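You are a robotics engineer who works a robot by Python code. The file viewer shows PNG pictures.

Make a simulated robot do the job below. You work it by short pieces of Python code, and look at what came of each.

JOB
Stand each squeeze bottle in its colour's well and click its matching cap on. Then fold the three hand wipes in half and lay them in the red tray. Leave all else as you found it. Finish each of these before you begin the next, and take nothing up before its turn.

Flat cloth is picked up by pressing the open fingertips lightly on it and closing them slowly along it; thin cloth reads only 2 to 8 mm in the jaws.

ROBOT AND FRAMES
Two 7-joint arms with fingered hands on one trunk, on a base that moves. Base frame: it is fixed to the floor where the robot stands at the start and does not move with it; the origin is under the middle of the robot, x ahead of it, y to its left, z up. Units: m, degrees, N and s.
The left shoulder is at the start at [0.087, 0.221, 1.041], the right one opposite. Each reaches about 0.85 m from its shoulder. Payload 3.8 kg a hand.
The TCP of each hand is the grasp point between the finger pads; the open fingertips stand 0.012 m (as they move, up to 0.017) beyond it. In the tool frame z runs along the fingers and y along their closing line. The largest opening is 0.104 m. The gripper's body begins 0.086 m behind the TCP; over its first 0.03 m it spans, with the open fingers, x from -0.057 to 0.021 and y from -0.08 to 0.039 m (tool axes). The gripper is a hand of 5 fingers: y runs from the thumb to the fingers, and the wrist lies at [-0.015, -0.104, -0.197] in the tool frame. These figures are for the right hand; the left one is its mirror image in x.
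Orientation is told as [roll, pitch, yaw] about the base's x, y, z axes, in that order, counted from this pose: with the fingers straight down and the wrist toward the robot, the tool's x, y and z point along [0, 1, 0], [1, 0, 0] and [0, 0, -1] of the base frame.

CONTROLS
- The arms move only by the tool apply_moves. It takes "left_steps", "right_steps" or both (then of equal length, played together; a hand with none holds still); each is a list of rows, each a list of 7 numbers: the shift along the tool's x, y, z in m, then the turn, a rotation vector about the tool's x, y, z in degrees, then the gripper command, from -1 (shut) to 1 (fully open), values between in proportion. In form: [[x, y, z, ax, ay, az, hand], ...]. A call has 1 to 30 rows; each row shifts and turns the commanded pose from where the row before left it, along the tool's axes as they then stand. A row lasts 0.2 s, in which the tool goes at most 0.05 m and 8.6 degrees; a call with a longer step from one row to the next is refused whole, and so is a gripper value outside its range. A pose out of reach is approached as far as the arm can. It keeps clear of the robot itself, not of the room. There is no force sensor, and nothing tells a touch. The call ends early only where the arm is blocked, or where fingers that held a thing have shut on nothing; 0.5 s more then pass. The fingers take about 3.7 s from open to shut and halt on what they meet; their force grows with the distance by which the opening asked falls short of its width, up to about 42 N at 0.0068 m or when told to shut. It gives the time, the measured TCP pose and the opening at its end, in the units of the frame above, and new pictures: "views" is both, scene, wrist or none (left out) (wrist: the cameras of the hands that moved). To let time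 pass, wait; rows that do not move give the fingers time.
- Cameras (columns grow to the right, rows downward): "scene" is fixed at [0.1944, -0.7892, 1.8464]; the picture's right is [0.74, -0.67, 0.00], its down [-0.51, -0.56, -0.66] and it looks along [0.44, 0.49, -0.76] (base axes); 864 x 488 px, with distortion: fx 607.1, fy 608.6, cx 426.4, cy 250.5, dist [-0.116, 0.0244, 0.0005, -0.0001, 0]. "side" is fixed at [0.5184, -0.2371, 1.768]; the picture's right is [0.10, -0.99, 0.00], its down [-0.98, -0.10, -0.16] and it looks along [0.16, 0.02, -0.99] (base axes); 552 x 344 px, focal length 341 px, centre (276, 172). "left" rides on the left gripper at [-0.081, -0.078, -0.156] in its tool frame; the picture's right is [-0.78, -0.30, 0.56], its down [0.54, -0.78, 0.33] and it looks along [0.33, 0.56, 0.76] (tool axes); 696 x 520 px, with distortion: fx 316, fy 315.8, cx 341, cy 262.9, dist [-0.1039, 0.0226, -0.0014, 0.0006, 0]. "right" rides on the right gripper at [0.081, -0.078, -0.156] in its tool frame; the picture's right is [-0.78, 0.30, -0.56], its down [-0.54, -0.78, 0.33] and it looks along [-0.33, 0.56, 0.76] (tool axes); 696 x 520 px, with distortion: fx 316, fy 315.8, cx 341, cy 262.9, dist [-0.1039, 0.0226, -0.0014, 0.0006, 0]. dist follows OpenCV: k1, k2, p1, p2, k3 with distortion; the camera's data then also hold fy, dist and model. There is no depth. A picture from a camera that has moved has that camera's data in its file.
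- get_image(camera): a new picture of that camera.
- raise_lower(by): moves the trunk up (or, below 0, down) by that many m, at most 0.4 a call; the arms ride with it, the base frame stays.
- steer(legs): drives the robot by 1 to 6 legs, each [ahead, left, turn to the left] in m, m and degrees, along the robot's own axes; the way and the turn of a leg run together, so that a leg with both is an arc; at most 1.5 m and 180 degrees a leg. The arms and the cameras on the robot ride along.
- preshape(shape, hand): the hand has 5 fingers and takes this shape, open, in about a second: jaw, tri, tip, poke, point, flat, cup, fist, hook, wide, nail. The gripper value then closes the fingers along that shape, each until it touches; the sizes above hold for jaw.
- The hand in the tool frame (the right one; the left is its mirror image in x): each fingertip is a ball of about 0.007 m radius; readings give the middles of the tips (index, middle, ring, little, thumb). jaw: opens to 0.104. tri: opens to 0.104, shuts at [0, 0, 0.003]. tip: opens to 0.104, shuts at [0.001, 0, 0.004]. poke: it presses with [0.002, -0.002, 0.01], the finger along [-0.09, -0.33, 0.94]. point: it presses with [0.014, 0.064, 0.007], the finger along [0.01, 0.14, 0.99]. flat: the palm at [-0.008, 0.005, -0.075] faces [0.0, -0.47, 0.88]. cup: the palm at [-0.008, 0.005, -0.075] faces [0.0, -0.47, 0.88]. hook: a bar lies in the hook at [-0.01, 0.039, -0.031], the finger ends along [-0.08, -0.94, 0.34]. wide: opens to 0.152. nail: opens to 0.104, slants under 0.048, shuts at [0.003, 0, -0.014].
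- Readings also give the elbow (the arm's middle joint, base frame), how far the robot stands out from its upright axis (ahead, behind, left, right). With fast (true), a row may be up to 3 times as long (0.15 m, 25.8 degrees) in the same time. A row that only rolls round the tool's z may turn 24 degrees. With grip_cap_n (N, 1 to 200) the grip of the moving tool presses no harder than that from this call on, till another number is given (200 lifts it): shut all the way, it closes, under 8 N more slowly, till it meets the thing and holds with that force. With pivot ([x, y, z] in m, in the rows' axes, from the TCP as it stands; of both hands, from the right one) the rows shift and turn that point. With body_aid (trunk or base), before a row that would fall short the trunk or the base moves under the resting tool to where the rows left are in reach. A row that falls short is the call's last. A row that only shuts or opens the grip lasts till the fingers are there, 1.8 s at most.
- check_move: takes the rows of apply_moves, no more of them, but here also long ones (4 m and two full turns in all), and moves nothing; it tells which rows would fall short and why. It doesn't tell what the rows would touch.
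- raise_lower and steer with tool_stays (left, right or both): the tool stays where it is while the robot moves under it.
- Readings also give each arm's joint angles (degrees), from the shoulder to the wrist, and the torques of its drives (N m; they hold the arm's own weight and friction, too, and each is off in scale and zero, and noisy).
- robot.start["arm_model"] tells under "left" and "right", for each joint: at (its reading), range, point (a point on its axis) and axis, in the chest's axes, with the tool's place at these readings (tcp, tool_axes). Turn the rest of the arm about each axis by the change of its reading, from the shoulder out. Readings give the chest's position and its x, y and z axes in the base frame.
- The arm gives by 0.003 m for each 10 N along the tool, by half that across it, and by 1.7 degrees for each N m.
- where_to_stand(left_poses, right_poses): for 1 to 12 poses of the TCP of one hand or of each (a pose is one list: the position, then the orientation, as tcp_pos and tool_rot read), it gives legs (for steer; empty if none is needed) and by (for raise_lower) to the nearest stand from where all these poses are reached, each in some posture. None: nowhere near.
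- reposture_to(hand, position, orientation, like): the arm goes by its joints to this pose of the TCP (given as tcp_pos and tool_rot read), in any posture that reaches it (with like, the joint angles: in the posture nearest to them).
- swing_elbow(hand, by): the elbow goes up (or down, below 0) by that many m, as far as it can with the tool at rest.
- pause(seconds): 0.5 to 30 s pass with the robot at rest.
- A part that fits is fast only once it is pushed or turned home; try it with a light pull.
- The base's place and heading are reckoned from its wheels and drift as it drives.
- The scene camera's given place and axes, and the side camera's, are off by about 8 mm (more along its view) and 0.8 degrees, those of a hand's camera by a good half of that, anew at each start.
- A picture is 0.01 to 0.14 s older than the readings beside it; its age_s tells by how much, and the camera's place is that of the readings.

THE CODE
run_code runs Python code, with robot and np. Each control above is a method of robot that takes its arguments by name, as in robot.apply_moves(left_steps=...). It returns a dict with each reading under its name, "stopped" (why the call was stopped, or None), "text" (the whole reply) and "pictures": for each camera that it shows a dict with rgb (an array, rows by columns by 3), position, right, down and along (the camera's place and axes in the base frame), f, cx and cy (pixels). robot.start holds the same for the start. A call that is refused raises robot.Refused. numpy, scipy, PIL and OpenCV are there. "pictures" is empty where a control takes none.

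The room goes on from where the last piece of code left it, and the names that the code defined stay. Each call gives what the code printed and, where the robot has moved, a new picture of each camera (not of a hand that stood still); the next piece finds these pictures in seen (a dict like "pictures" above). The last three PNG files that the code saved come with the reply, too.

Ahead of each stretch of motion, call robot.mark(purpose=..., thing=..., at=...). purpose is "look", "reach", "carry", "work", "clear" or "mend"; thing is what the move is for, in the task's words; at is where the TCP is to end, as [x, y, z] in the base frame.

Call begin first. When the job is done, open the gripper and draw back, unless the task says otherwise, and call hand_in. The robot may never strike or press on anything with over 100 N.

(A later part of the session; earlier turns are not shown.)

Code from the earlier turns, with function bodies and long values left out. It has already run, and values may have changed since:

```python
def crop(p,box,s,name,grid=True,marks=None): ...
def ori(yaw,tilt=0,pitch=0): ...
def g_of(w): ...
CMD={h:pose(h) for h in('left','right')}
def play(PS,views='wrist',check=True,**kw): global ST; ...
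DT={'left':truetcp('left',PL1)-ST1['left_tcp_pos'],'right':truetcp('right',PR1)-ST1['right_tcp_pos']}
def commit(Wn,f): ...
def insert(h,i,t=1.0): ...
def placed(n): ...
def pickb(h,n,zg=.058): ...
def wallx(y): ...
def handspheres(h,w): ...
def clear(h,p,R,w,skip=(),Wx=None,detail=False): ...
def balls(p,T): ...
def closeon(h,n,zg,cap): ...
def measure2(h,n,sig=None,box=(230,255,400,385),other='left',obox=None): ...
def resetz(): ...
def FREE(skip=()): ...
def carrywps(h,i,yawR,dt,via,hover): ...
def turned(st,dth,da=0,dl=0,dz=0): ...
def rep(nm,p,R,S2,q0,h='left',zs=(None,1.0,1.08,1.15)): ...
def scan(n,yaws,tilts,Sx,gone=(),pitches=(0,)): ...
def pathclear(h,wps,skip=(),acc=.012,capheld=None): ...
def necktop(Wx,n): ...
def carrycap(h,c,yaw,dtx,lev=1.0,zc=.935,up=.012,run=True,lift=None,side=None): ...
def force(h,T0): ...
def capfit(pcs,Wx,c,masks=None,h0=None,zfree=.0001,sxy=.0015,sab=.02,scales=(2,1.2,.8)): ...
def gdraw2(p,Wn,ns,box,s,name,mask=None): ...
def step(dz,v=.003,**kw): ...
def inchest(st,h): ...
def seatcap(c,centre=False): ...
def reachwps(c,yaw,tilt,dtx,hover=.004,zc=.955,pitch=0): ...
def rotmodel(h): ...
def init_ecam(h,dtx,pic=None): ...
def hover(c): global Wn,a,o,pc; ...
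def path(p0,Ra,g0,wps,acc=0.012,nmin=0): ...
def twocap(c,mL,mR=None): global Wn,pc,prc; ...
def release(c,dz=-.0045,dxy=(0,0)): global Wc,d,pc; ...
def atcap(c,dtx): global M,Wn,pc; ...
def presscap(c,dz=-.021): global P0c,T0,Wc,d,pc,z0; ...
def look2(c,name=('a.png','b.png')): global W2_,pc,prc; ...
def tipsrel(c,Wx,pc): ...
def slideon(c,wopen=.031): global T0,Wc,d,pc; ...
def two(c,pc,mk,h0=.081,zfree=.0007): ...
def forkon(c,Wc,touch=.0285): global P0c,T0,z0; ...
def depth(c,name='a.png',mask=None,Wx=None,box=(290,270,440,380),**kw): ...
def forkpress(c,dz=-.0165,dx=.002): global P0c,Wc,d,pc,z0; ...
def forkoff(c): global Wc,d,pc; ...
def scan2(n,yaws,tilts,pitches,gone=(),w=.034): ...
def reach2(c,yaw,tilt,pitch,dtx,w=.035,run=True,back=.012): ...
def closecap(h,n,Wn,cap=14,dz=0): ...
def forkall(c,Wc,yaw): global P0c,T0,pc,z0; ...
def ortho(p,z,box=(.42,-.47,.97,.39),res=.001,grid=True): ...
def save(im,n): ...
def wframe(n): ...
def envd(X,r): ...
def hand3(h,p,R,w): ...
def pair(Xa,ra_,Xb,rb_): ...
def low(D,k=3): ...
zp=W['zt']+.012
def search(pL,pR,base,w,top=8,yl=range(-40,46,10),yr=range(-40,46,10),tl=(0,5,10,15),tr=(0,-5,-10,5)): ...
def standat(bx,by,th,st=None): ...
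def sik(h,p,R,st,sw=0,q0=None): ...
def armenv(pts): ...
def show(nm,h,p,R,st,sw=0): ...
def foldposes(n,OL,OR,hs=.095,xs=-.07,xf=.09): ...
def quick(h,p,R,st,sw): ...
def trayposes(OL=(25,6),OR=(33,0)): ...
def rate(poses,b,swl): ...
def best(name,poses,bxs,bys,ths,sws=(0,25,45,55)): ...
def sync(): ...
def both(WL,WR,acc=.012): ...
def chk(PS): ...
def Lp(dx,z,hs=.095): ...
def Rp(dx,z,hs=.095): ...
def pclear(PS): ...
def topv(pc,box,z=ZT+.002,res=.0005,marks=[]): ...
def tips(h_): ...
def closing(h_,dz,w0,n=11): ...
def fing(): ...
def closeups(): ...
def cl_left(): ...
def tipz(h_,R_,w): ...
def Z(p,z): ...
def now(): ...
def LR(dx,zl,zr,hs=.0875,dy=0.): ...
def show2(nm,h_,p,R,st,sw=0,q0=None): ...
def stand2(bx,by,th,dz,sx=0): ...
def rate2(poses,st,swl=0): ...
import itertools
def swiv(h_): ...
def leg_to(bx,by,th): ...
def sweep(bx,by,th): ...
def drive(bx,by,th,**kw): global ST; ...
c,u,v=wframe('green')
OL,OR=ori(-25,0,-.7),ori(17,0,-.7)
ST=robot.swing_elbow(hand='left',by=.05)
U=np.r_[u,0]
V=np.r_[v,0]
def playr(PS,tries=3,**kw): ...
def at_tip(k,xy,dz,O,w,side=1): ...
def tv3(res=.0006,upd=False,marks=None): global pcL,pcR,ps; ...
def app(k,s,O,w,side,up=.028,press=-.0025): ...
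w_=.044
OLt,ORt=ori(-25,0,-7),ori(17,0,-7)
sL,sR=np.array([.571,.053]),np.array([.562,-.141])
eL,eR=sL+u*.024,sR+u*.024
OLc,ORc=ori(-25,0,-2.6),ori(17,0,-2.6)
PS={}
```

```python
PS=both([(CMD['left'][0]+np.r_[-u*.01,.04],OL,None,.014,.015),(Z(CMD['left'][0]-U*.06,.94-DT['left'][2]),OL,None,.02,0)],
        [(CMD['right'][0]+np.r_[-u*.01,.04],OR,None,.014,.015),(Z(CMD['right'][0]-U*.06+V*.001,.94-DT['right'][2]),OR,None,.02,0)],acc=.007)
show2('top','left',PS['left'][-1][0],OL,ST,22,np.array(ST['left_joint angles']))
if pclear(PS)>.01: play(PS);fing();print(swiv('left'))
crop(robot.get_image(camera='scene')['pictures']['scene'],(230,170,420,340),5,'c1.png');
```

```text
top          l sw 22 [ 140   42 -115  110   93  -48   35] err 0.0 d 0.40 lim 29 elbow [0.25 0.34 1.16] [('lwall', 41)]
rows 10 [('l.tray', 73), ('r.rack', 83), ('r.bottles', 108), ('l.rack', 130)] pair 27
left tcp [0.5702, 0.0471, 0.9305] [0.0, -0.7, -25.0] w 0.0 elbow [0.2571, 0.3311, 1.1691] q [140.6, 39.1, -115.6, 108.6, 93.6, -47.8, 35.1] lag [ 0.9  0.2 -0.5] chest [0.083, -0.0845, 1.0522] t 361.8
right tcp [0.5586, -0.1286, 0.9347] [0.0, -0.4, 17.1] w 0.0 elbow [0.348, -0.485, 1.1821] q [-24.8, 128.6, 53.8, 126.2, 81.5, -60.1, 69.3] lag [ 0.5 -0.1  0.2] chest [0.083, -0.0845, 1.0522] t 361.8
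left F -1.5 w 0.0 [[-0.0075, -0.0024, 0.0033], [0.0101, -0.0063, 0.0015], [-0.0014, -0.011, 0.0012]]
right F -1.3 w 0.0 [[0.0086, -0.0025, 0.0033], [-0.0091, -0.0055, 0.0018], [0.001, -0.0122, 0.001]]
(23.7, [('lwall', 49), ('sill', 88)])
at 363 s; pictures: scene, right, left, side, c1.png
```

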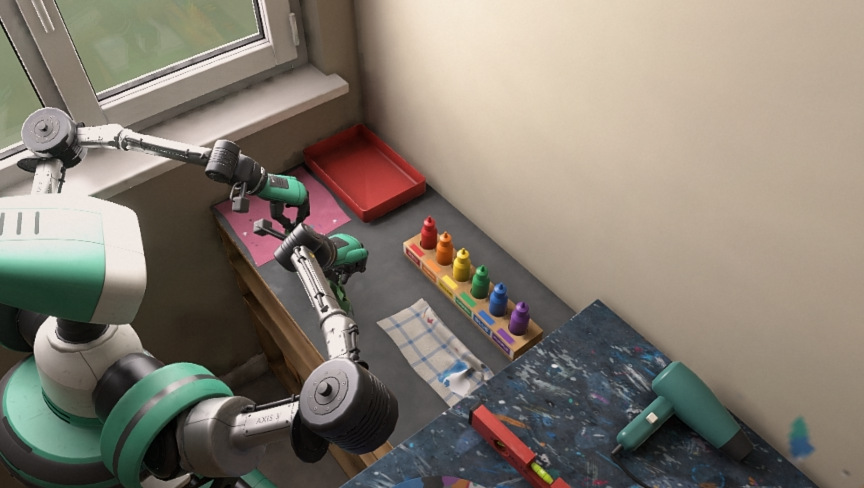

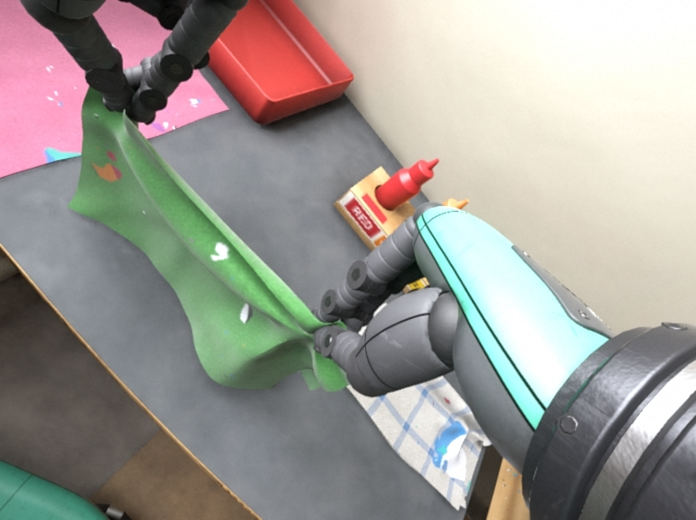

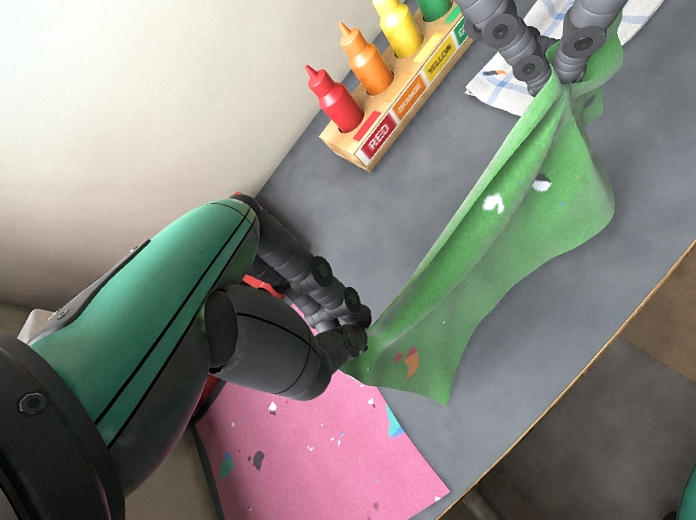

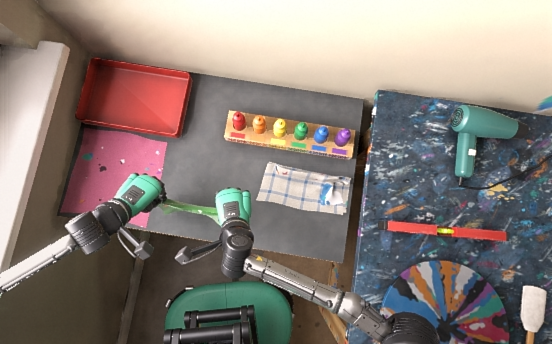

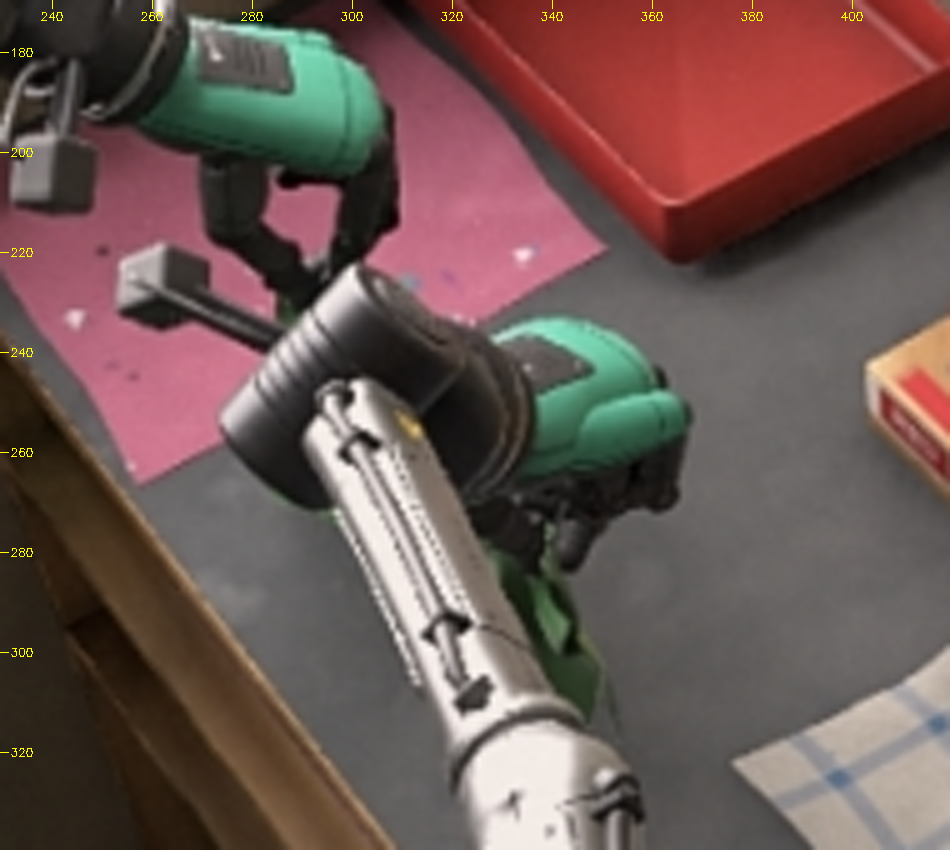

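```python
m0=(CMD['left'][0]+DT['left']+CMD['right'][0]+DT['right'])[:2]/2;hs0=np.linalg.norm((CMD['left'][0]+DT['left']-CMD['right'][0]-DT['right'])[:2])/2;print(m0,hs0)
K=[LR(-.03,.915,.915,hs0+.001),LR(-.005,.895,.893,hs0+.001),LR(.05,.866,.864,hs0+.002,.001),LR(.095,.842,.841,hs0+.002,.002),LR(.122,.828,.828,hs0+.002,.002)]
print([np.round(k[0]+DT['left'],3).tolist() for k in K],[np.round(k[1]+DT['right'],3).tolist() for k in K])
show2('low','left',K[0][0],OL,ST,22,np.array(ST['left_joint angles']))
PS=both([(k[0],None,None,.018,.012) for k in K],[(k[1],None,None,.018,.012) for k in K],acc=.006)
XL,rL=hand3('left',K[-1][0]+DT['left'],OL,.032);XR,rR=hand3('right',K[-1][1]+DT['right'],OR,.032);print(low(envd(XL,rL)),low(envd(XR,rR)))
if pclear(PS)>.008:
    robot.mark(purpose='work',thing='green hand wipe',at=[float(x) for x in K[-1][0]])
    play(PS);fing();print(swiv('left'));box=(.50,-.22,.77,.12);tv3(marks=[])
```

```text
[ 0.5575 -0.0423] 0.08627472835974286
[[0.535, 0.047, 0.915], [0.56, 0.045, 0.895], [0.615, 0.042, 0.866], [0.66, 0.04, 0.842], [0.687, 0.037, 0.828]] [[0.52, -0.127, 0.915], [0.545, -0.129, 0.893], [0.6, -0.134, 0.864], [0.645, -0.136, 0.841], [0.672, -0.139, 0.828]]
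  low          l sw 22 [ 141   45 -117  118   87  -47   40] err 0.0 d 0.37 lim 26 elbow [0.24 0.35 1.16] [('lwall', 29)]
[('tray', 15), ('rack', 87), ('bottles', 114)] [('rack', 21), ('bottles', 43), ('tray', 161)]
rows 15 [('l.tray', 16), ('r.rack', 24), ('r.bottles', 47), ('l.rack', 90)] pair 27
left tcp [0.6946, 0.0392, 0.8184] [-0.1, -0.5, -24.9] w 0.0 elbow [0.3411, 0.2619, 1.0981] q [119.7, 20.9, -116.7, 75.2, 96.1, -37.6, 20.3] lag [-0.1 -1.1 -0.6] chest [0.0824, -0.0849, 1.0536] t 367.1
right tcp [0.6766, -0.1384, 0.8215] [0.1, -0.5, 17.2] w 0.0 elbow [0.406, -0.4389, 1.1421] q [-44.1, 138.2, 47.3, 103.0, 71.5, -41.9, 65.4] lag [ 0.5  0.2 -1. ] chest [0.0824, -0.0849, 1.0536] t 367.1
left F 3.8 w 0.0 [[-0.0097, -0.0013, 0.0031], [0.0101, -0.0063, 0.0015], [-0.0014, -0.011, 0.0012]]
right F 2.5 w 0.0 [[0.0086, -0.0025, 0.0033], [-0.0091, -0.0055, 0.0018], [0.001, -0.0122, 0.001]]
(24.9, [('sill', 45), ('lwall', 87)])
cam [-2.5 -1.5 -2.2] [ 0.39 -0.44 -0.25] n 99 mad 0.22
true tcp [0.6863 0.0355 0.8277] d told [-8.3 -3.7  9.3] d cmd [-8.4 -4.8  8.7]
cam [-1.8 -1.7  6.6] [ 0.28  0.81 -1.4 ] n 287 mad 0.37
true tcp [ 0.6707 -0.1399  0.8252] d told [-5.9 -1.5  3.7] d cmd [-5.4 -1.3  2.7]
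at 367 s; pictures: scene, right, left, side, t1.png
```

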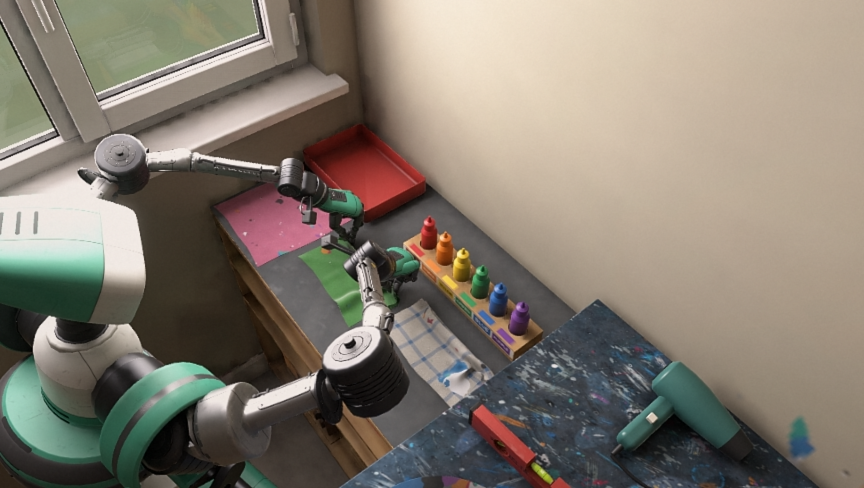

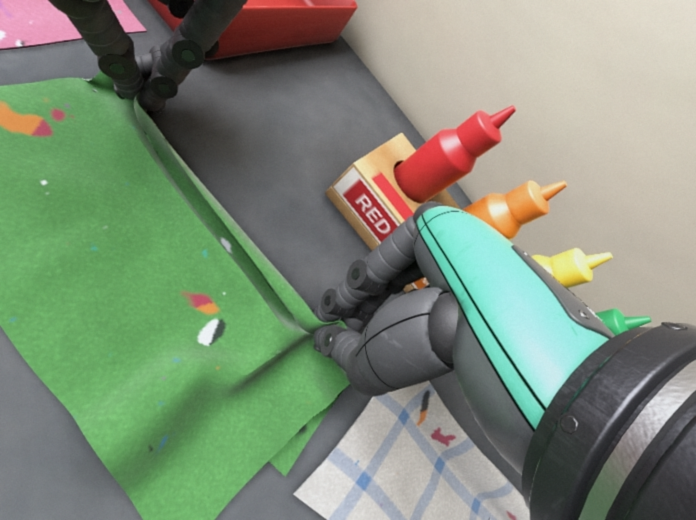

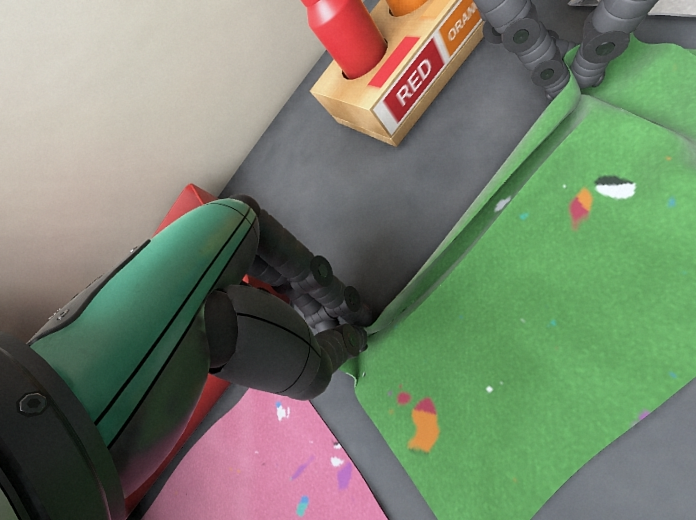

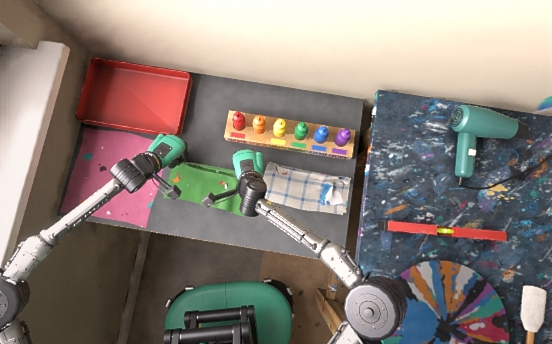

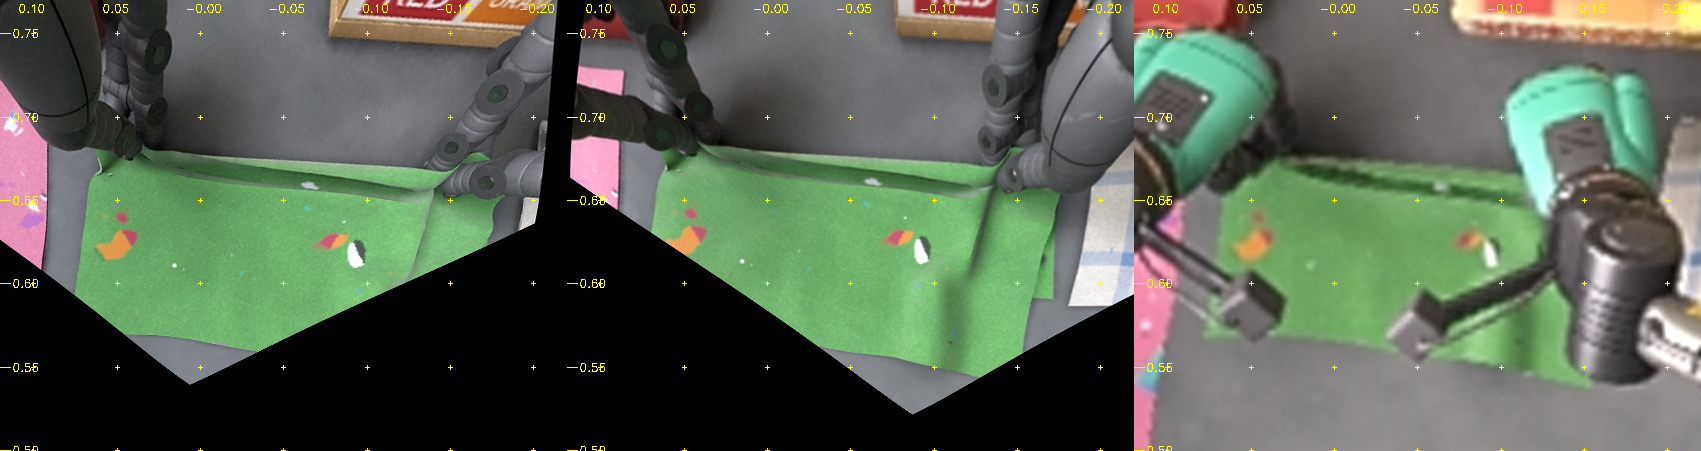

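```python
DT['right']=np.array([-.0052,-.0007,.0045])
w_=.044;ORt=ori(17,0,-10);sR=np.array([.617,-.141]);eR=sR+u*.024
robot.mark(purpose='mend',thing='green hand wipe',at=[float(x) for x in at_tip('right',eR,0,ORt,w_,-1)])
a=CMD['right'][0]
PR=[(a+[0,0,.002*i],OR,g_of(w_)) for i in range(1,7)]
PR+=path(*PR[-1],[(at_tip('right',sR,.016,ORt,w_,-1),ORt,g_of(w_),.02,.008),(at_tip('right',sR,-.0005,ORt,w_,-1),ORt,g_of(w_),.008,0)])
PR+=path(*PR[-1],[(at_tip('right',eR,-.0005,ORt,w_,-1),None,None,.008,0)],.004,5)
PS={'right':PR}
if pclear(PS)>.008:
    playr(PS);fing();now();tv3(marks=[]);closeups()
```

```text
rows 17 [('l.tray', 16), ('r.rack', 19), ('r.bottles', 41), ('l.rack', 90)] pair 32
right tcp [0.6716, -0.1334, 0.8207] [0.4, -9.8, 17.0] w 0.0448 elbow [0.3999, -0.4528, 1.1339] q [-44.6, 134.9, 46.2, 110.7, 49.6, -41.5, 83.3] lag [-1.3  0.7  2.9] chest [0.0816, -0.0847, 1.0536] t 371.0
left F 4.3 w 0.0 [[-0.009, 0.0004, 0.0026], [0.0101, -0.0063, 0.0015], [-0.0009, -0.0108, 0.0009]]
right F -3.2 w 0.0448 [[0.0098, 0.029, 0.0044], [-0.0091, 0.0296, 0.0038], [0.0008, -0.0297, 0.0035]]
left [[-8.0, -0.0, 4.0], [10.0, -6.0, 2.0], [-2.0, -10.0, 3.0]]
right [[9.0, 29.0, 5.0], [-9.0, 28.0, 5.0], [0.0, -29.0, 4.0]]
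cam [-2.6 -1.4 -2. ] [ 0.35 -0.42 -0.19] n 99 mad 0.19
true tcp [0.6855 0.0366 0.8279] d told [-8.5 -4.   9.3] d cmd [-9.2 -3.7  8.9]
cam [-1.5 -1.6  7.1] [ 0.56  0.65 -1.36] n 229 mad 0.38
true tcp [ 0.667  -0.1345  0.8247] d told [-4.6 -1.1  4. ] d cmd [-5.9 -0.4  6.9]
at 374 s; pictures: scene, right, side, t1.png, c1.png
```

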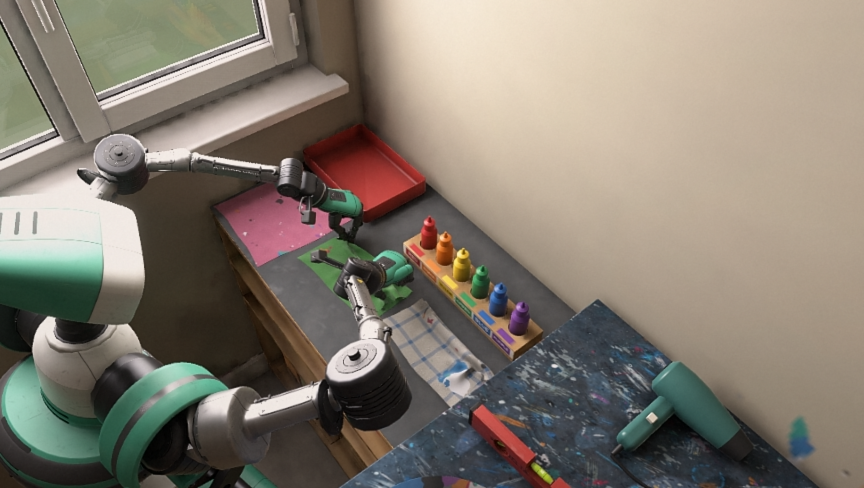

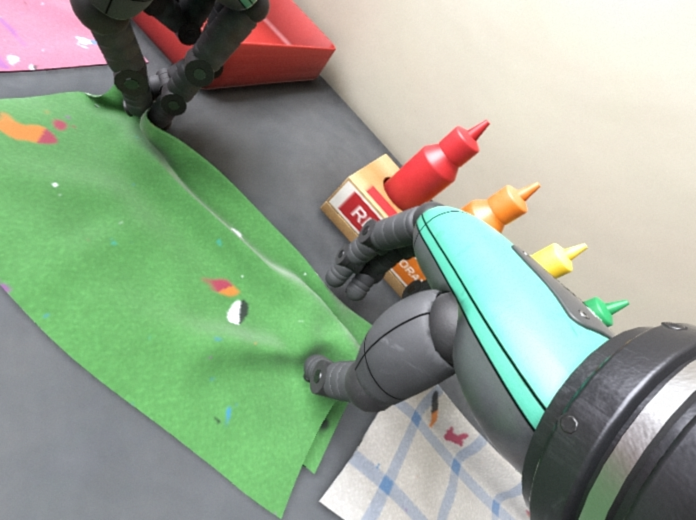

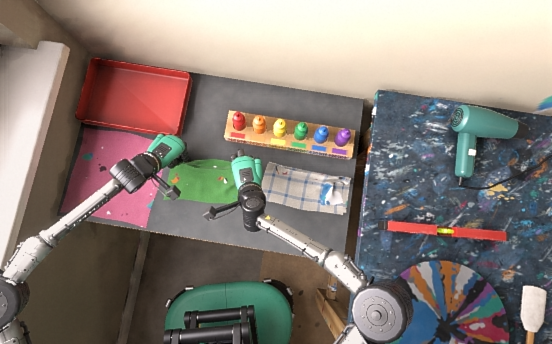

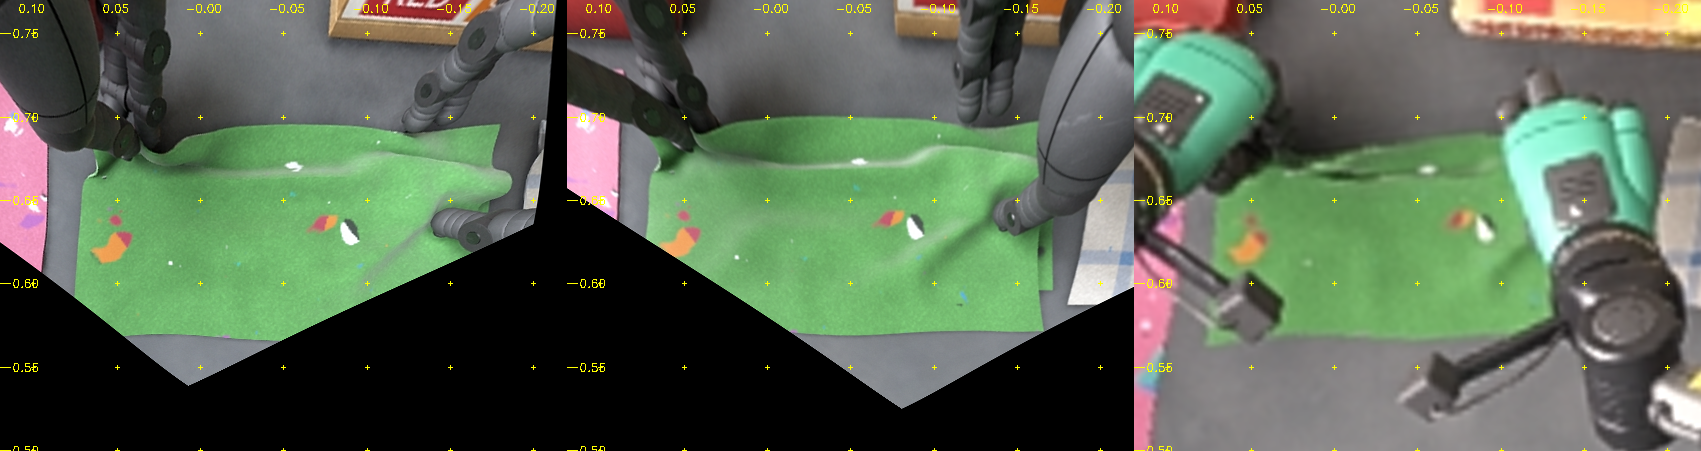

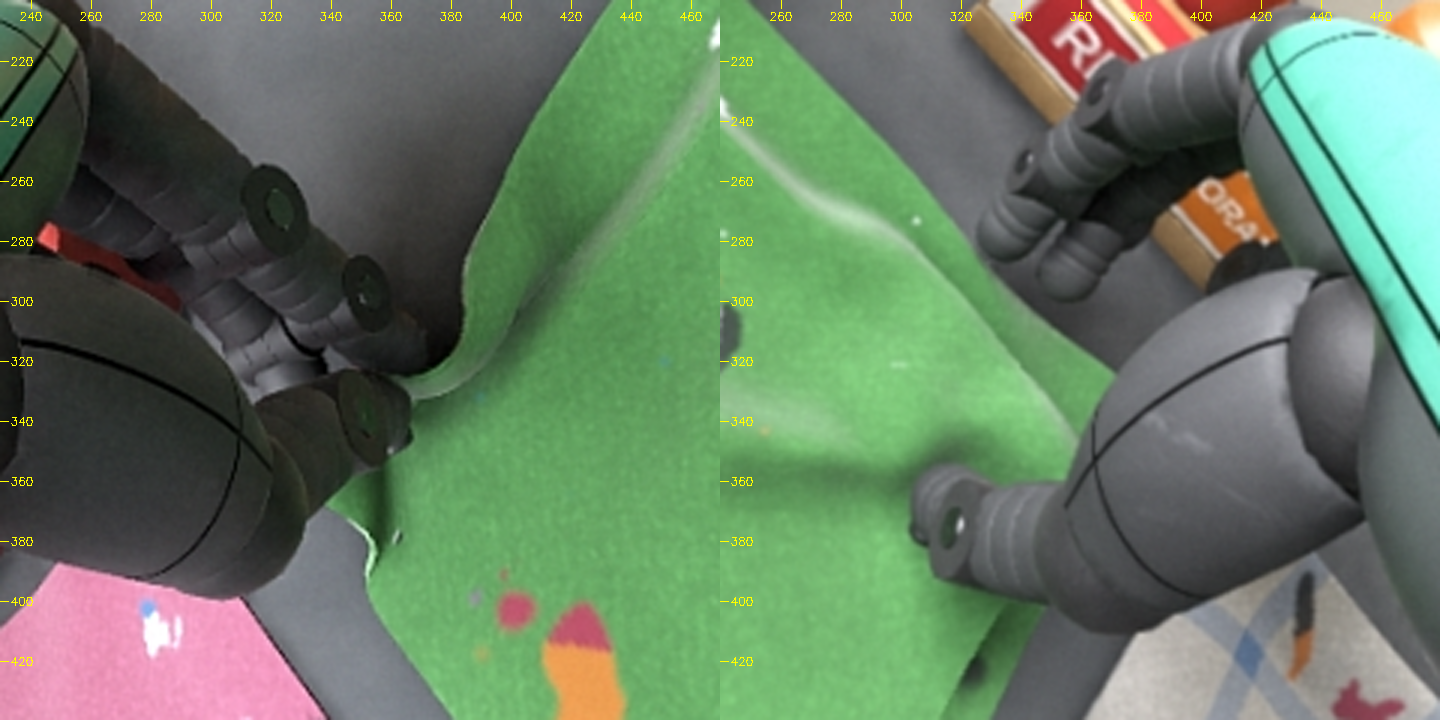

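```python
w2=.054;ORc=ori(17,0,1.2)
p1=at_tip('right',eR-u*.001,.0003,ori(17,0,-6),w2,-1);p2=at_tip('right',eR-u*.001,.0003,ORc,w2,-1)
p1m=(CMD['right'][0]+p1)/2
PR=[(p1m,ori(17,0,-8),g_of(.05)),(p1,ori(17,0,-6),g_of(w2)),((p1+p2)/2,ori(17,0,-2),g_of(w2)),(p2,ORc,g_of(w2)),(p2+[0,0,.00002],ORc,g_of(w2))]+[(p2+[0,0,.00002*(i%2)],ORc,-1.) for i in range(0,11)]
PS={'right':PR}
if pclear({'right':PR[:5]})>.008:
    playr(PS,tries=2);fing();now();tv3(marks=[]);closeups()
```

```text
rows 5 [('r.rack', 12), ('l.tray', 16), ('r.bottles', 38), ('l.rack', 90)] pair 24
right tcp [0.6782, -0.1327, 0.8146] [0.0, 1.3, 16.8] w 0.0 elbow [0.413, -0.4289, 1.1371] q [-46.2, 140.0, 48.7, 100.5, 74.0, -43.1, 63.7] lag [ 0.5 -0.4  1.7] chest [0.0821, -0.0846, 1.0533] t 380.2
left F 3.6 w 0.0 [[-0.009, 0.0004, 0.0026], [0.0101, -0.0063, 0.0015], [-0.0023, -0.0106, 0.001]]
right F -1.4 w 0.0 [[0.0095, -0.0003, 0.0033], [-0.0088, -0.0031, 0.0036], [0.0012, -0.012, 0.0023]]
left [[-8.0, -0.0, 4.0], [10.0, -6.0, 2.0], [-2.0, -10.0, 3.0]]
right [[9.0, -1.0, 4.0], [-9.0, -3.0, 4.0], [1.0, -12.0, 3.0]]
cam [-2.6 -1.4 -2. ] [ 0.35 -0.45 -0.2 ] n 97 mad 0.22
true tcp [0.6859 0.0365 0.8277] d told [-8.6 -4.   9.2] d cmd [-8.8 -3.8  8.7]
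cam [-2.5 -2.2  6.4] [ 0.05  0.78 -1.29] n 284 mad 0.37
true tcp [ 0.672  -0.1347  0.8184] d told [-6.2 -2.   3.8] d cmd [-5.7 -2.4  5.6]
at 380 s; pictures: scene, right, side, t1.png, c1.png
```

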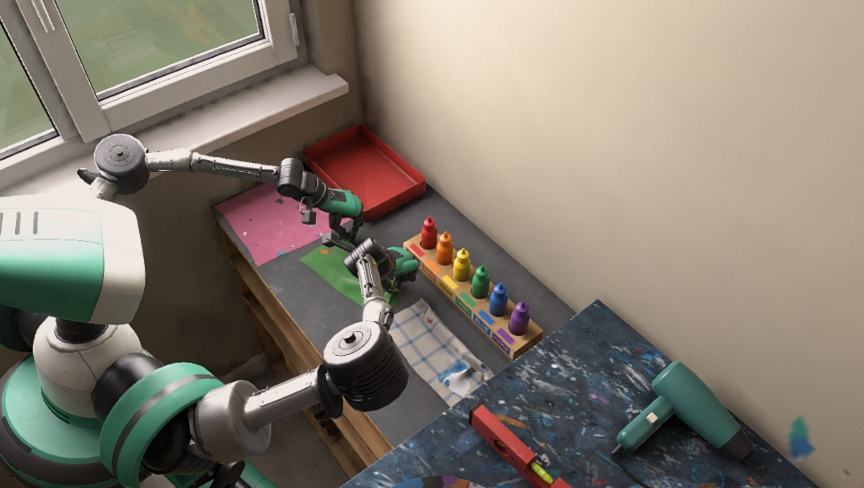

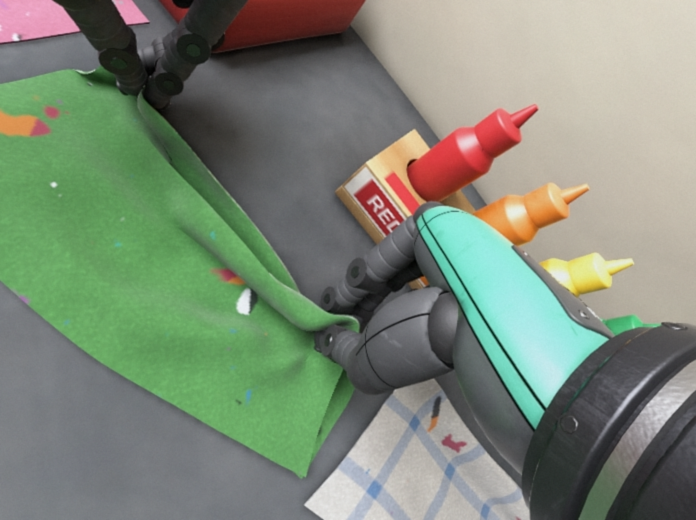

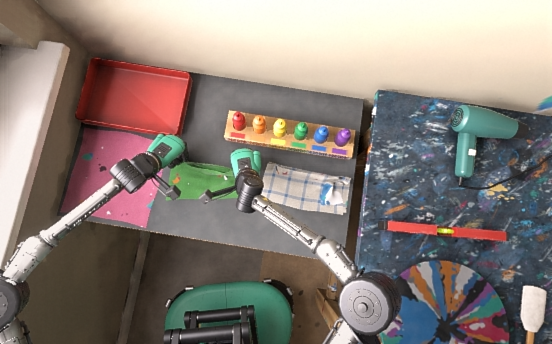

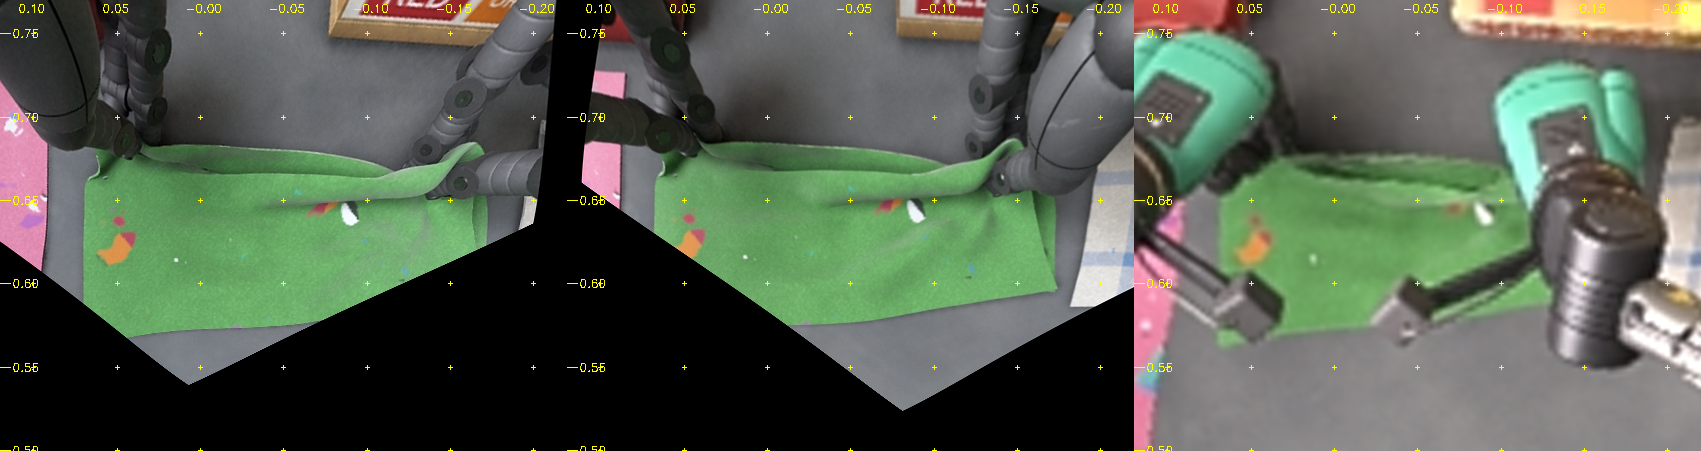

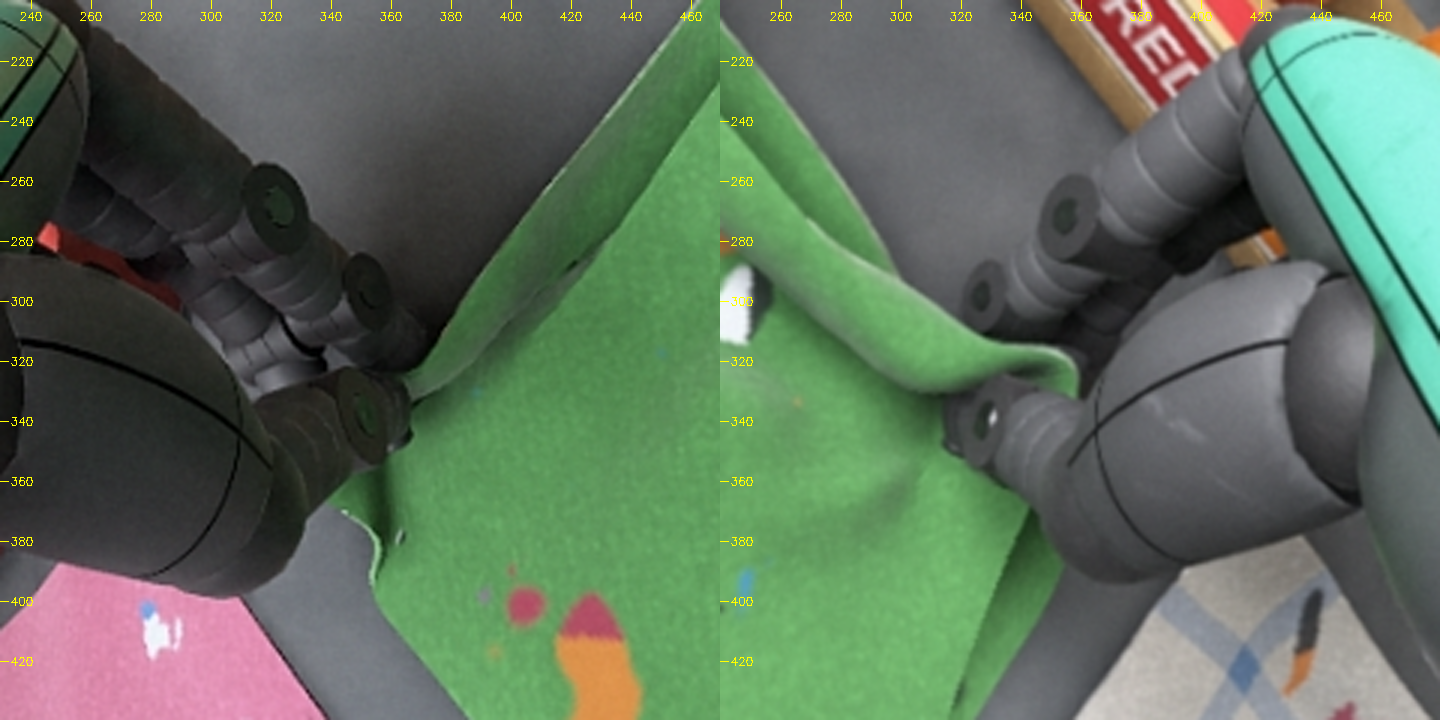

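```python
g30=g_of(.03)
robot.mark(purpose='clear',thing='green hand wipe',at=[float(x) for x in CMD['left'][0]+[0,0,.07]])
PS={}
for k,O,dz,f in(('left',OL,0.,.006),('right',OR,.008,.010)):
    p0,R_=CMD[k];p1=p0+[0,0,dz]
    PS[k]=[(p0+[0,0,dz*.5],R_,-1.),(p1+U*.002,O,-1.)]+[(p1+U*(.002+(f-.002)*i/6)+[0,0,.001*i],O,g30) for i in range(1,7)]
    PS[k]+=path(PS[k][-1][0],O,g30,[(p1+np.r_[u*(f+.004),.032],None,None,.012,.01),(p1+np.r_[-u*.015,.075],None,None,.025,0)],.012,6)
if pclear(PS)>.006: playr(PS);fing();print(swiv('left'));tv3(marks=[])
```

```text
rows 14 [('l.tray', 13), ('r.rack', 14), ('r.bottles', 31), ('l.rack', 86)] pair 23
left tcp [0.6795, 0.0417, 0.8927] [0.0, -0.7, -25.0] w 0.0318 elbow [0.324, 0.275, 1.1319] q [127.3, 24.3, -113.6, 79.9, 99.9, -44.4, 19.8] lag [-0.3  0.1 -1.3] chest [0.0826, -0.0845, 1.0528] t 383.6
right tcp [0.6622, -0.1316, 0.8952] [0.1, -0.6, 17.2] w 0.0303 elbow [0.3878, -0.449, 1.1659] q [-36.3, 136.3, 51.3, 105.7, 81.1, -49.3, 59.3] lag [-0.5 -0.6 -0.7] chest [0.0826, -0.0845, 1.0528] t 383.6
left F 2.5 w 0.0318 [[-0.0085, 0.0219, 0.0033], [0.0094, 0.0235, 0.0034], [-0.0003, -0.0232, 0.0034]]
right F 2.6 w 0.0303 [[0.0097, 0.0217, 0.0035], [-0.0089, 0.0221, 0.0035], [0.0005, -0.0231, 0.0032]]
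(23.6, [('sill', 67), ('lwall', 100)])
cam [ 1.1 -0.2 -2.8] [ 0.07  0.06 -0.22] n 200 mad 0.27
true tcp [0.6736 0.0381 0.9   ] d told [-5.9 -3.6  7.3] d cmd [-6.2 -3.5  6. ]
cam [-2.5 -0.5  6.8] [ 0.07  0.71 -1.32] n 124 mad 0.18
true tcp [ 0.656  -0.1321  0.8998] d told [-6.2 -0.5  4.6] d cmd [-6.7 -1.   3.9]
at 384 s; pictures: scene, right, left, side, t1.png
```

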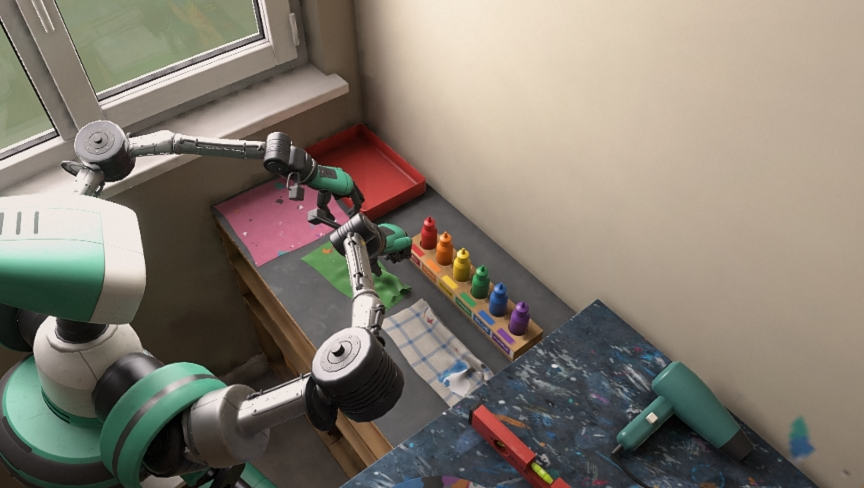

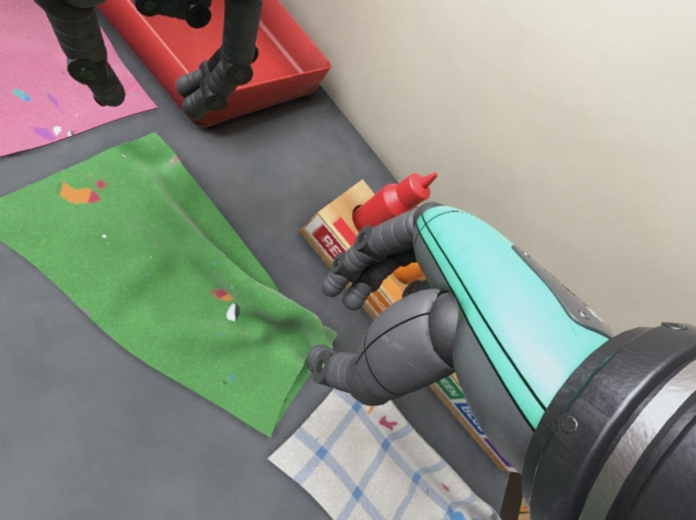

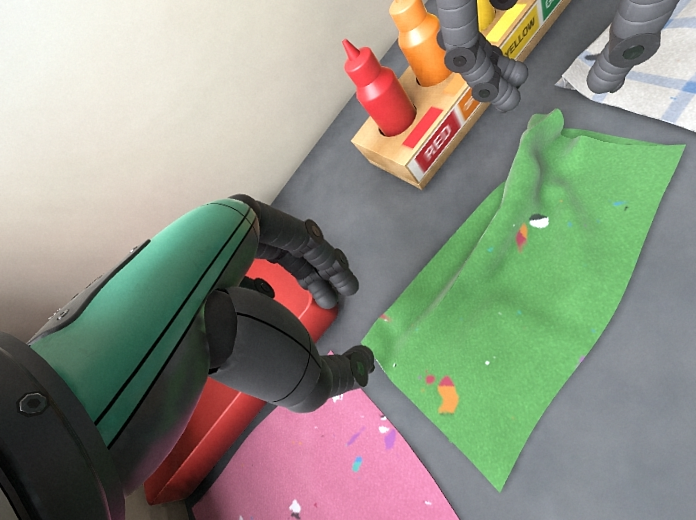

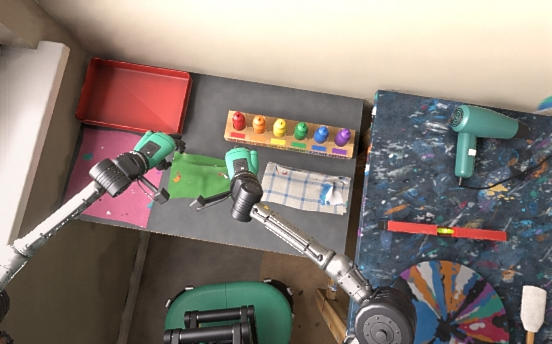

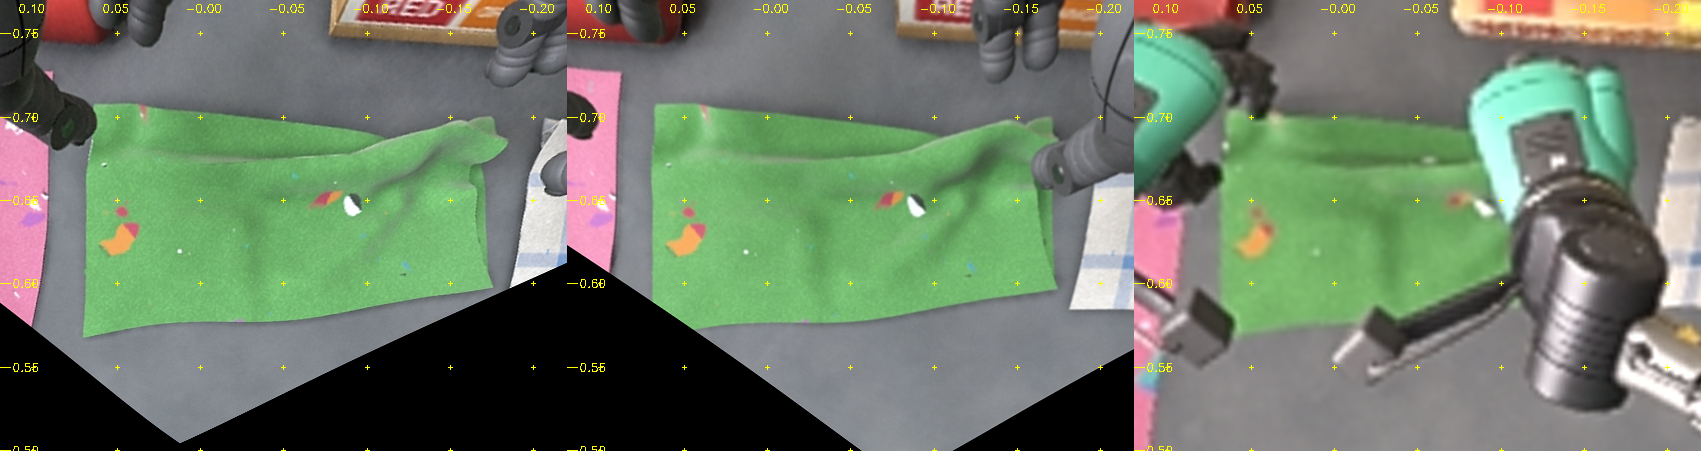

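```python
def pinkposes(OLn,ORn,hs=.088):
    cc,uu,vv=wframe('pink');out=[]
    for nm,dx,z,pt in(('press',-.012,zp,-6),('pinch',.012,zp,-2),('top',.02,.97,0)):
        out+=[('pink '+nm,'left',np.r_[cc+vv*hs+uu*dx,z],ori(*OLn,pt)),('pink '+nm,'right',np.r_[cc-vv*hs+uu*dx,z],ori(*ORn,pt))]
    return out
PP=pinkposes((20,6),(30,0));PT=trayposes((22,6),(32,0))
for nm,P_ in(('pink',PP),('tray',PT),('both',PP+PT)):
    for sw,dz in((24,0),(24,.1),(-60,.1),(-75,.1),(-60,.18),(-75,.18)):
        res=[]
        for bx,by,th in itertools.product((0,.04,.09,.13,.18),(-.14,-.10,-.06,-.02),(0,6,11,16,22)):
            res.append((rate2(P_,stand2(bx,by,th,dz),sw),bx,by,th))
        res.sort(key=lambda r:-r[0][0]);print(nm,sw,dz,res[:2],'| here',[r[0] for r in res if r[1:]==(.04,-.10,11)])
```

```text
pink 24 0 [((19, 'env pink pinchl', 20, 'env pink pressl'), 0, -0.14, 16), ((18, 'env pink pressl', 21, 'env pink pinchl'), 0.04, -0.14, 22)] | here [(-3, 'env pink pressl', 8, 'env pink pinchl')]
pink 24 0.1 [((26, 'env pink pressl', 28, 'env pink pinchl'), 0, -0.14, 22), ((24, 'env pink pressl', 26, 'env pink pinchl'), 0, -0.14, 16)] | here [(-3, 'env pink pressl', 10, 'env pink pinchl')]
pink -60 0.1 [((32, 'env pink pinchl', 34, 'env pink pressl'), 0, -0.14, 22), ((26, 'env pink topl', 31, 'env pink pinchl'), 0, -0.14, 16)] | here [(-21, 'env pink topl', 20, 'env pink pinchl')]
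pink -75 0.1 [((37, 'env pink pinchl', 42, 'env pink pressl'), 0.13, -0.14, 11), ((37, 'q2 pink pressr', 38, 'env pink pinchl'), 0.18, -0.14, 11)] | here [(24, 'env pink topl', 32, 'env pink pinchl')]
pink -60 0.18 [((32, 'env pink pinchl', 35, 'env pink pressl'), 0.04, -0.14, 22), ((28, 'env pink topl', 32, 'env pink pinchl'), 0.04, -0.14, 16)] | here [(-7, 'env pink topl', 13, 'env pink pinchl')]
pink -75 0.18 [((40, 'env pink pinchl', 46, 'env pink pressl'), 0.18, -0.14, 16), ((39, 'env pink pinchl', 44, 'env pink pressl'), 0.18, -0.14, 22)] | here [(33, 'env pink pinchl', 34, 'env pink topl')]
tray 24 0 [((19, 'env trayl', 20, 'far trayl'), 0.18, -0.1, 16), ((13, 'env trayl', 26, 'far trayr'), 0.18, -0.1, 11)] | here [(-99, 'far trayl', -94, 'far trayr')]
tray 24 0.1 [((15, 'far trayr', 27, 'env trayl'), 0.18, -0.1, 11), ((9, 'far trayl', 36, 'far trayr'), 0.18, -0.1, 16)] | here [(-108, 'far trayl', -103, 'far trayr')]
tray -60 0.1 [((1, 'far trayl', 12, 'far trayr'), 0.18, -0.14, 16), ((-8, 'env trayl', 9, 'far trayl'), 0.18, -0.1, 16)] | here [(-108, 'far trayl', -103, 'far trayr')]
tray -75 0.1 [((15, 'far trayr', 28, 'far trayl'), 0.18, -0.1, 11), ((9, 'far trayl', 32, 'env trayl'), 0.18, -0.1, 16)] | here [(-108, 'far trayl', -103, 'far trayr')]
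tray -60 0.18 [((-5, 'far trayr', 2, 'env trayl'), 0.18, -0.1, 11), ((-11, 'far trayl', 11, 'env trayl'), 0.18, -0.1, 16)] | here [(-125, 'far trayl', -120, 'far trayr')]
tray -75 0.18 [((13, 'far trayl', 13, 'env trayl'), 0.18, -0.06, 11), ((-5, 'far trayr', 7, 'far trayl'), 0.18, -0.1, 11)] | here [(-125, 'far trayl', -120, 'far trayr')]
both 24 0 [((10, 'env pink pinchl', 10, 'env pink pressl'), 0.18, -0.14, 16), ((2, 'far trayr', 12, 'env pink pinchl'), 0.18, -0.14, 11)] | here [(-99, 'far trayl', -94, 'far trayr')]
both 24 0.1 [((-2, 'env pink pressl', 1, 'far trayl'), 0.18, -0.14, 16), ((-16, 'q2 trayr', -8, 'far trayr'), 0.18, -0.14, 11)] | here [(-108, 'far trayl', -103, 'far trayr')]
both -60 0.1 [((-6, 'env pink topl', 1, 'far trayl'), 0.18, -0.14, 16), ((-16, 'q2 trayr', -8, 'far trayr'), 0.18, -0.14, 11)] | here [(-108, 'far trayl', -103, 'far trayr')]
both -75 0.1 [((15, 'far trayr', 28, 'far trayl'), 0.18, -0.1, 11), ((9, 'far trayl', 32, 'env trayl'), 0.18, -0.1, 16)] | here [(-108, 'far trayl', -103, 'far trayr')]
both -60 0.18 [((-19, 'far trayl', -8, 'far trayr'), 0.18, -0.14, 16), ((-22, 'env pink topl', -5, 'far trayr'), 0.18, -0.1, 11)] | here [(-125, 'far trayl', -120, 'far trayr')]
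both -75 0.18 [((9, 'env pink topl', 13, 'far trayl'), 0.18, -0.06, 11), ((-5, 'far trayr', 7, 'far trayl'), 0.18, -0.1, 11)] | here [(-125, 'far trayl', -120, 'far trayr')]
at 384 s; pictures: none, as the robot has not moved
```

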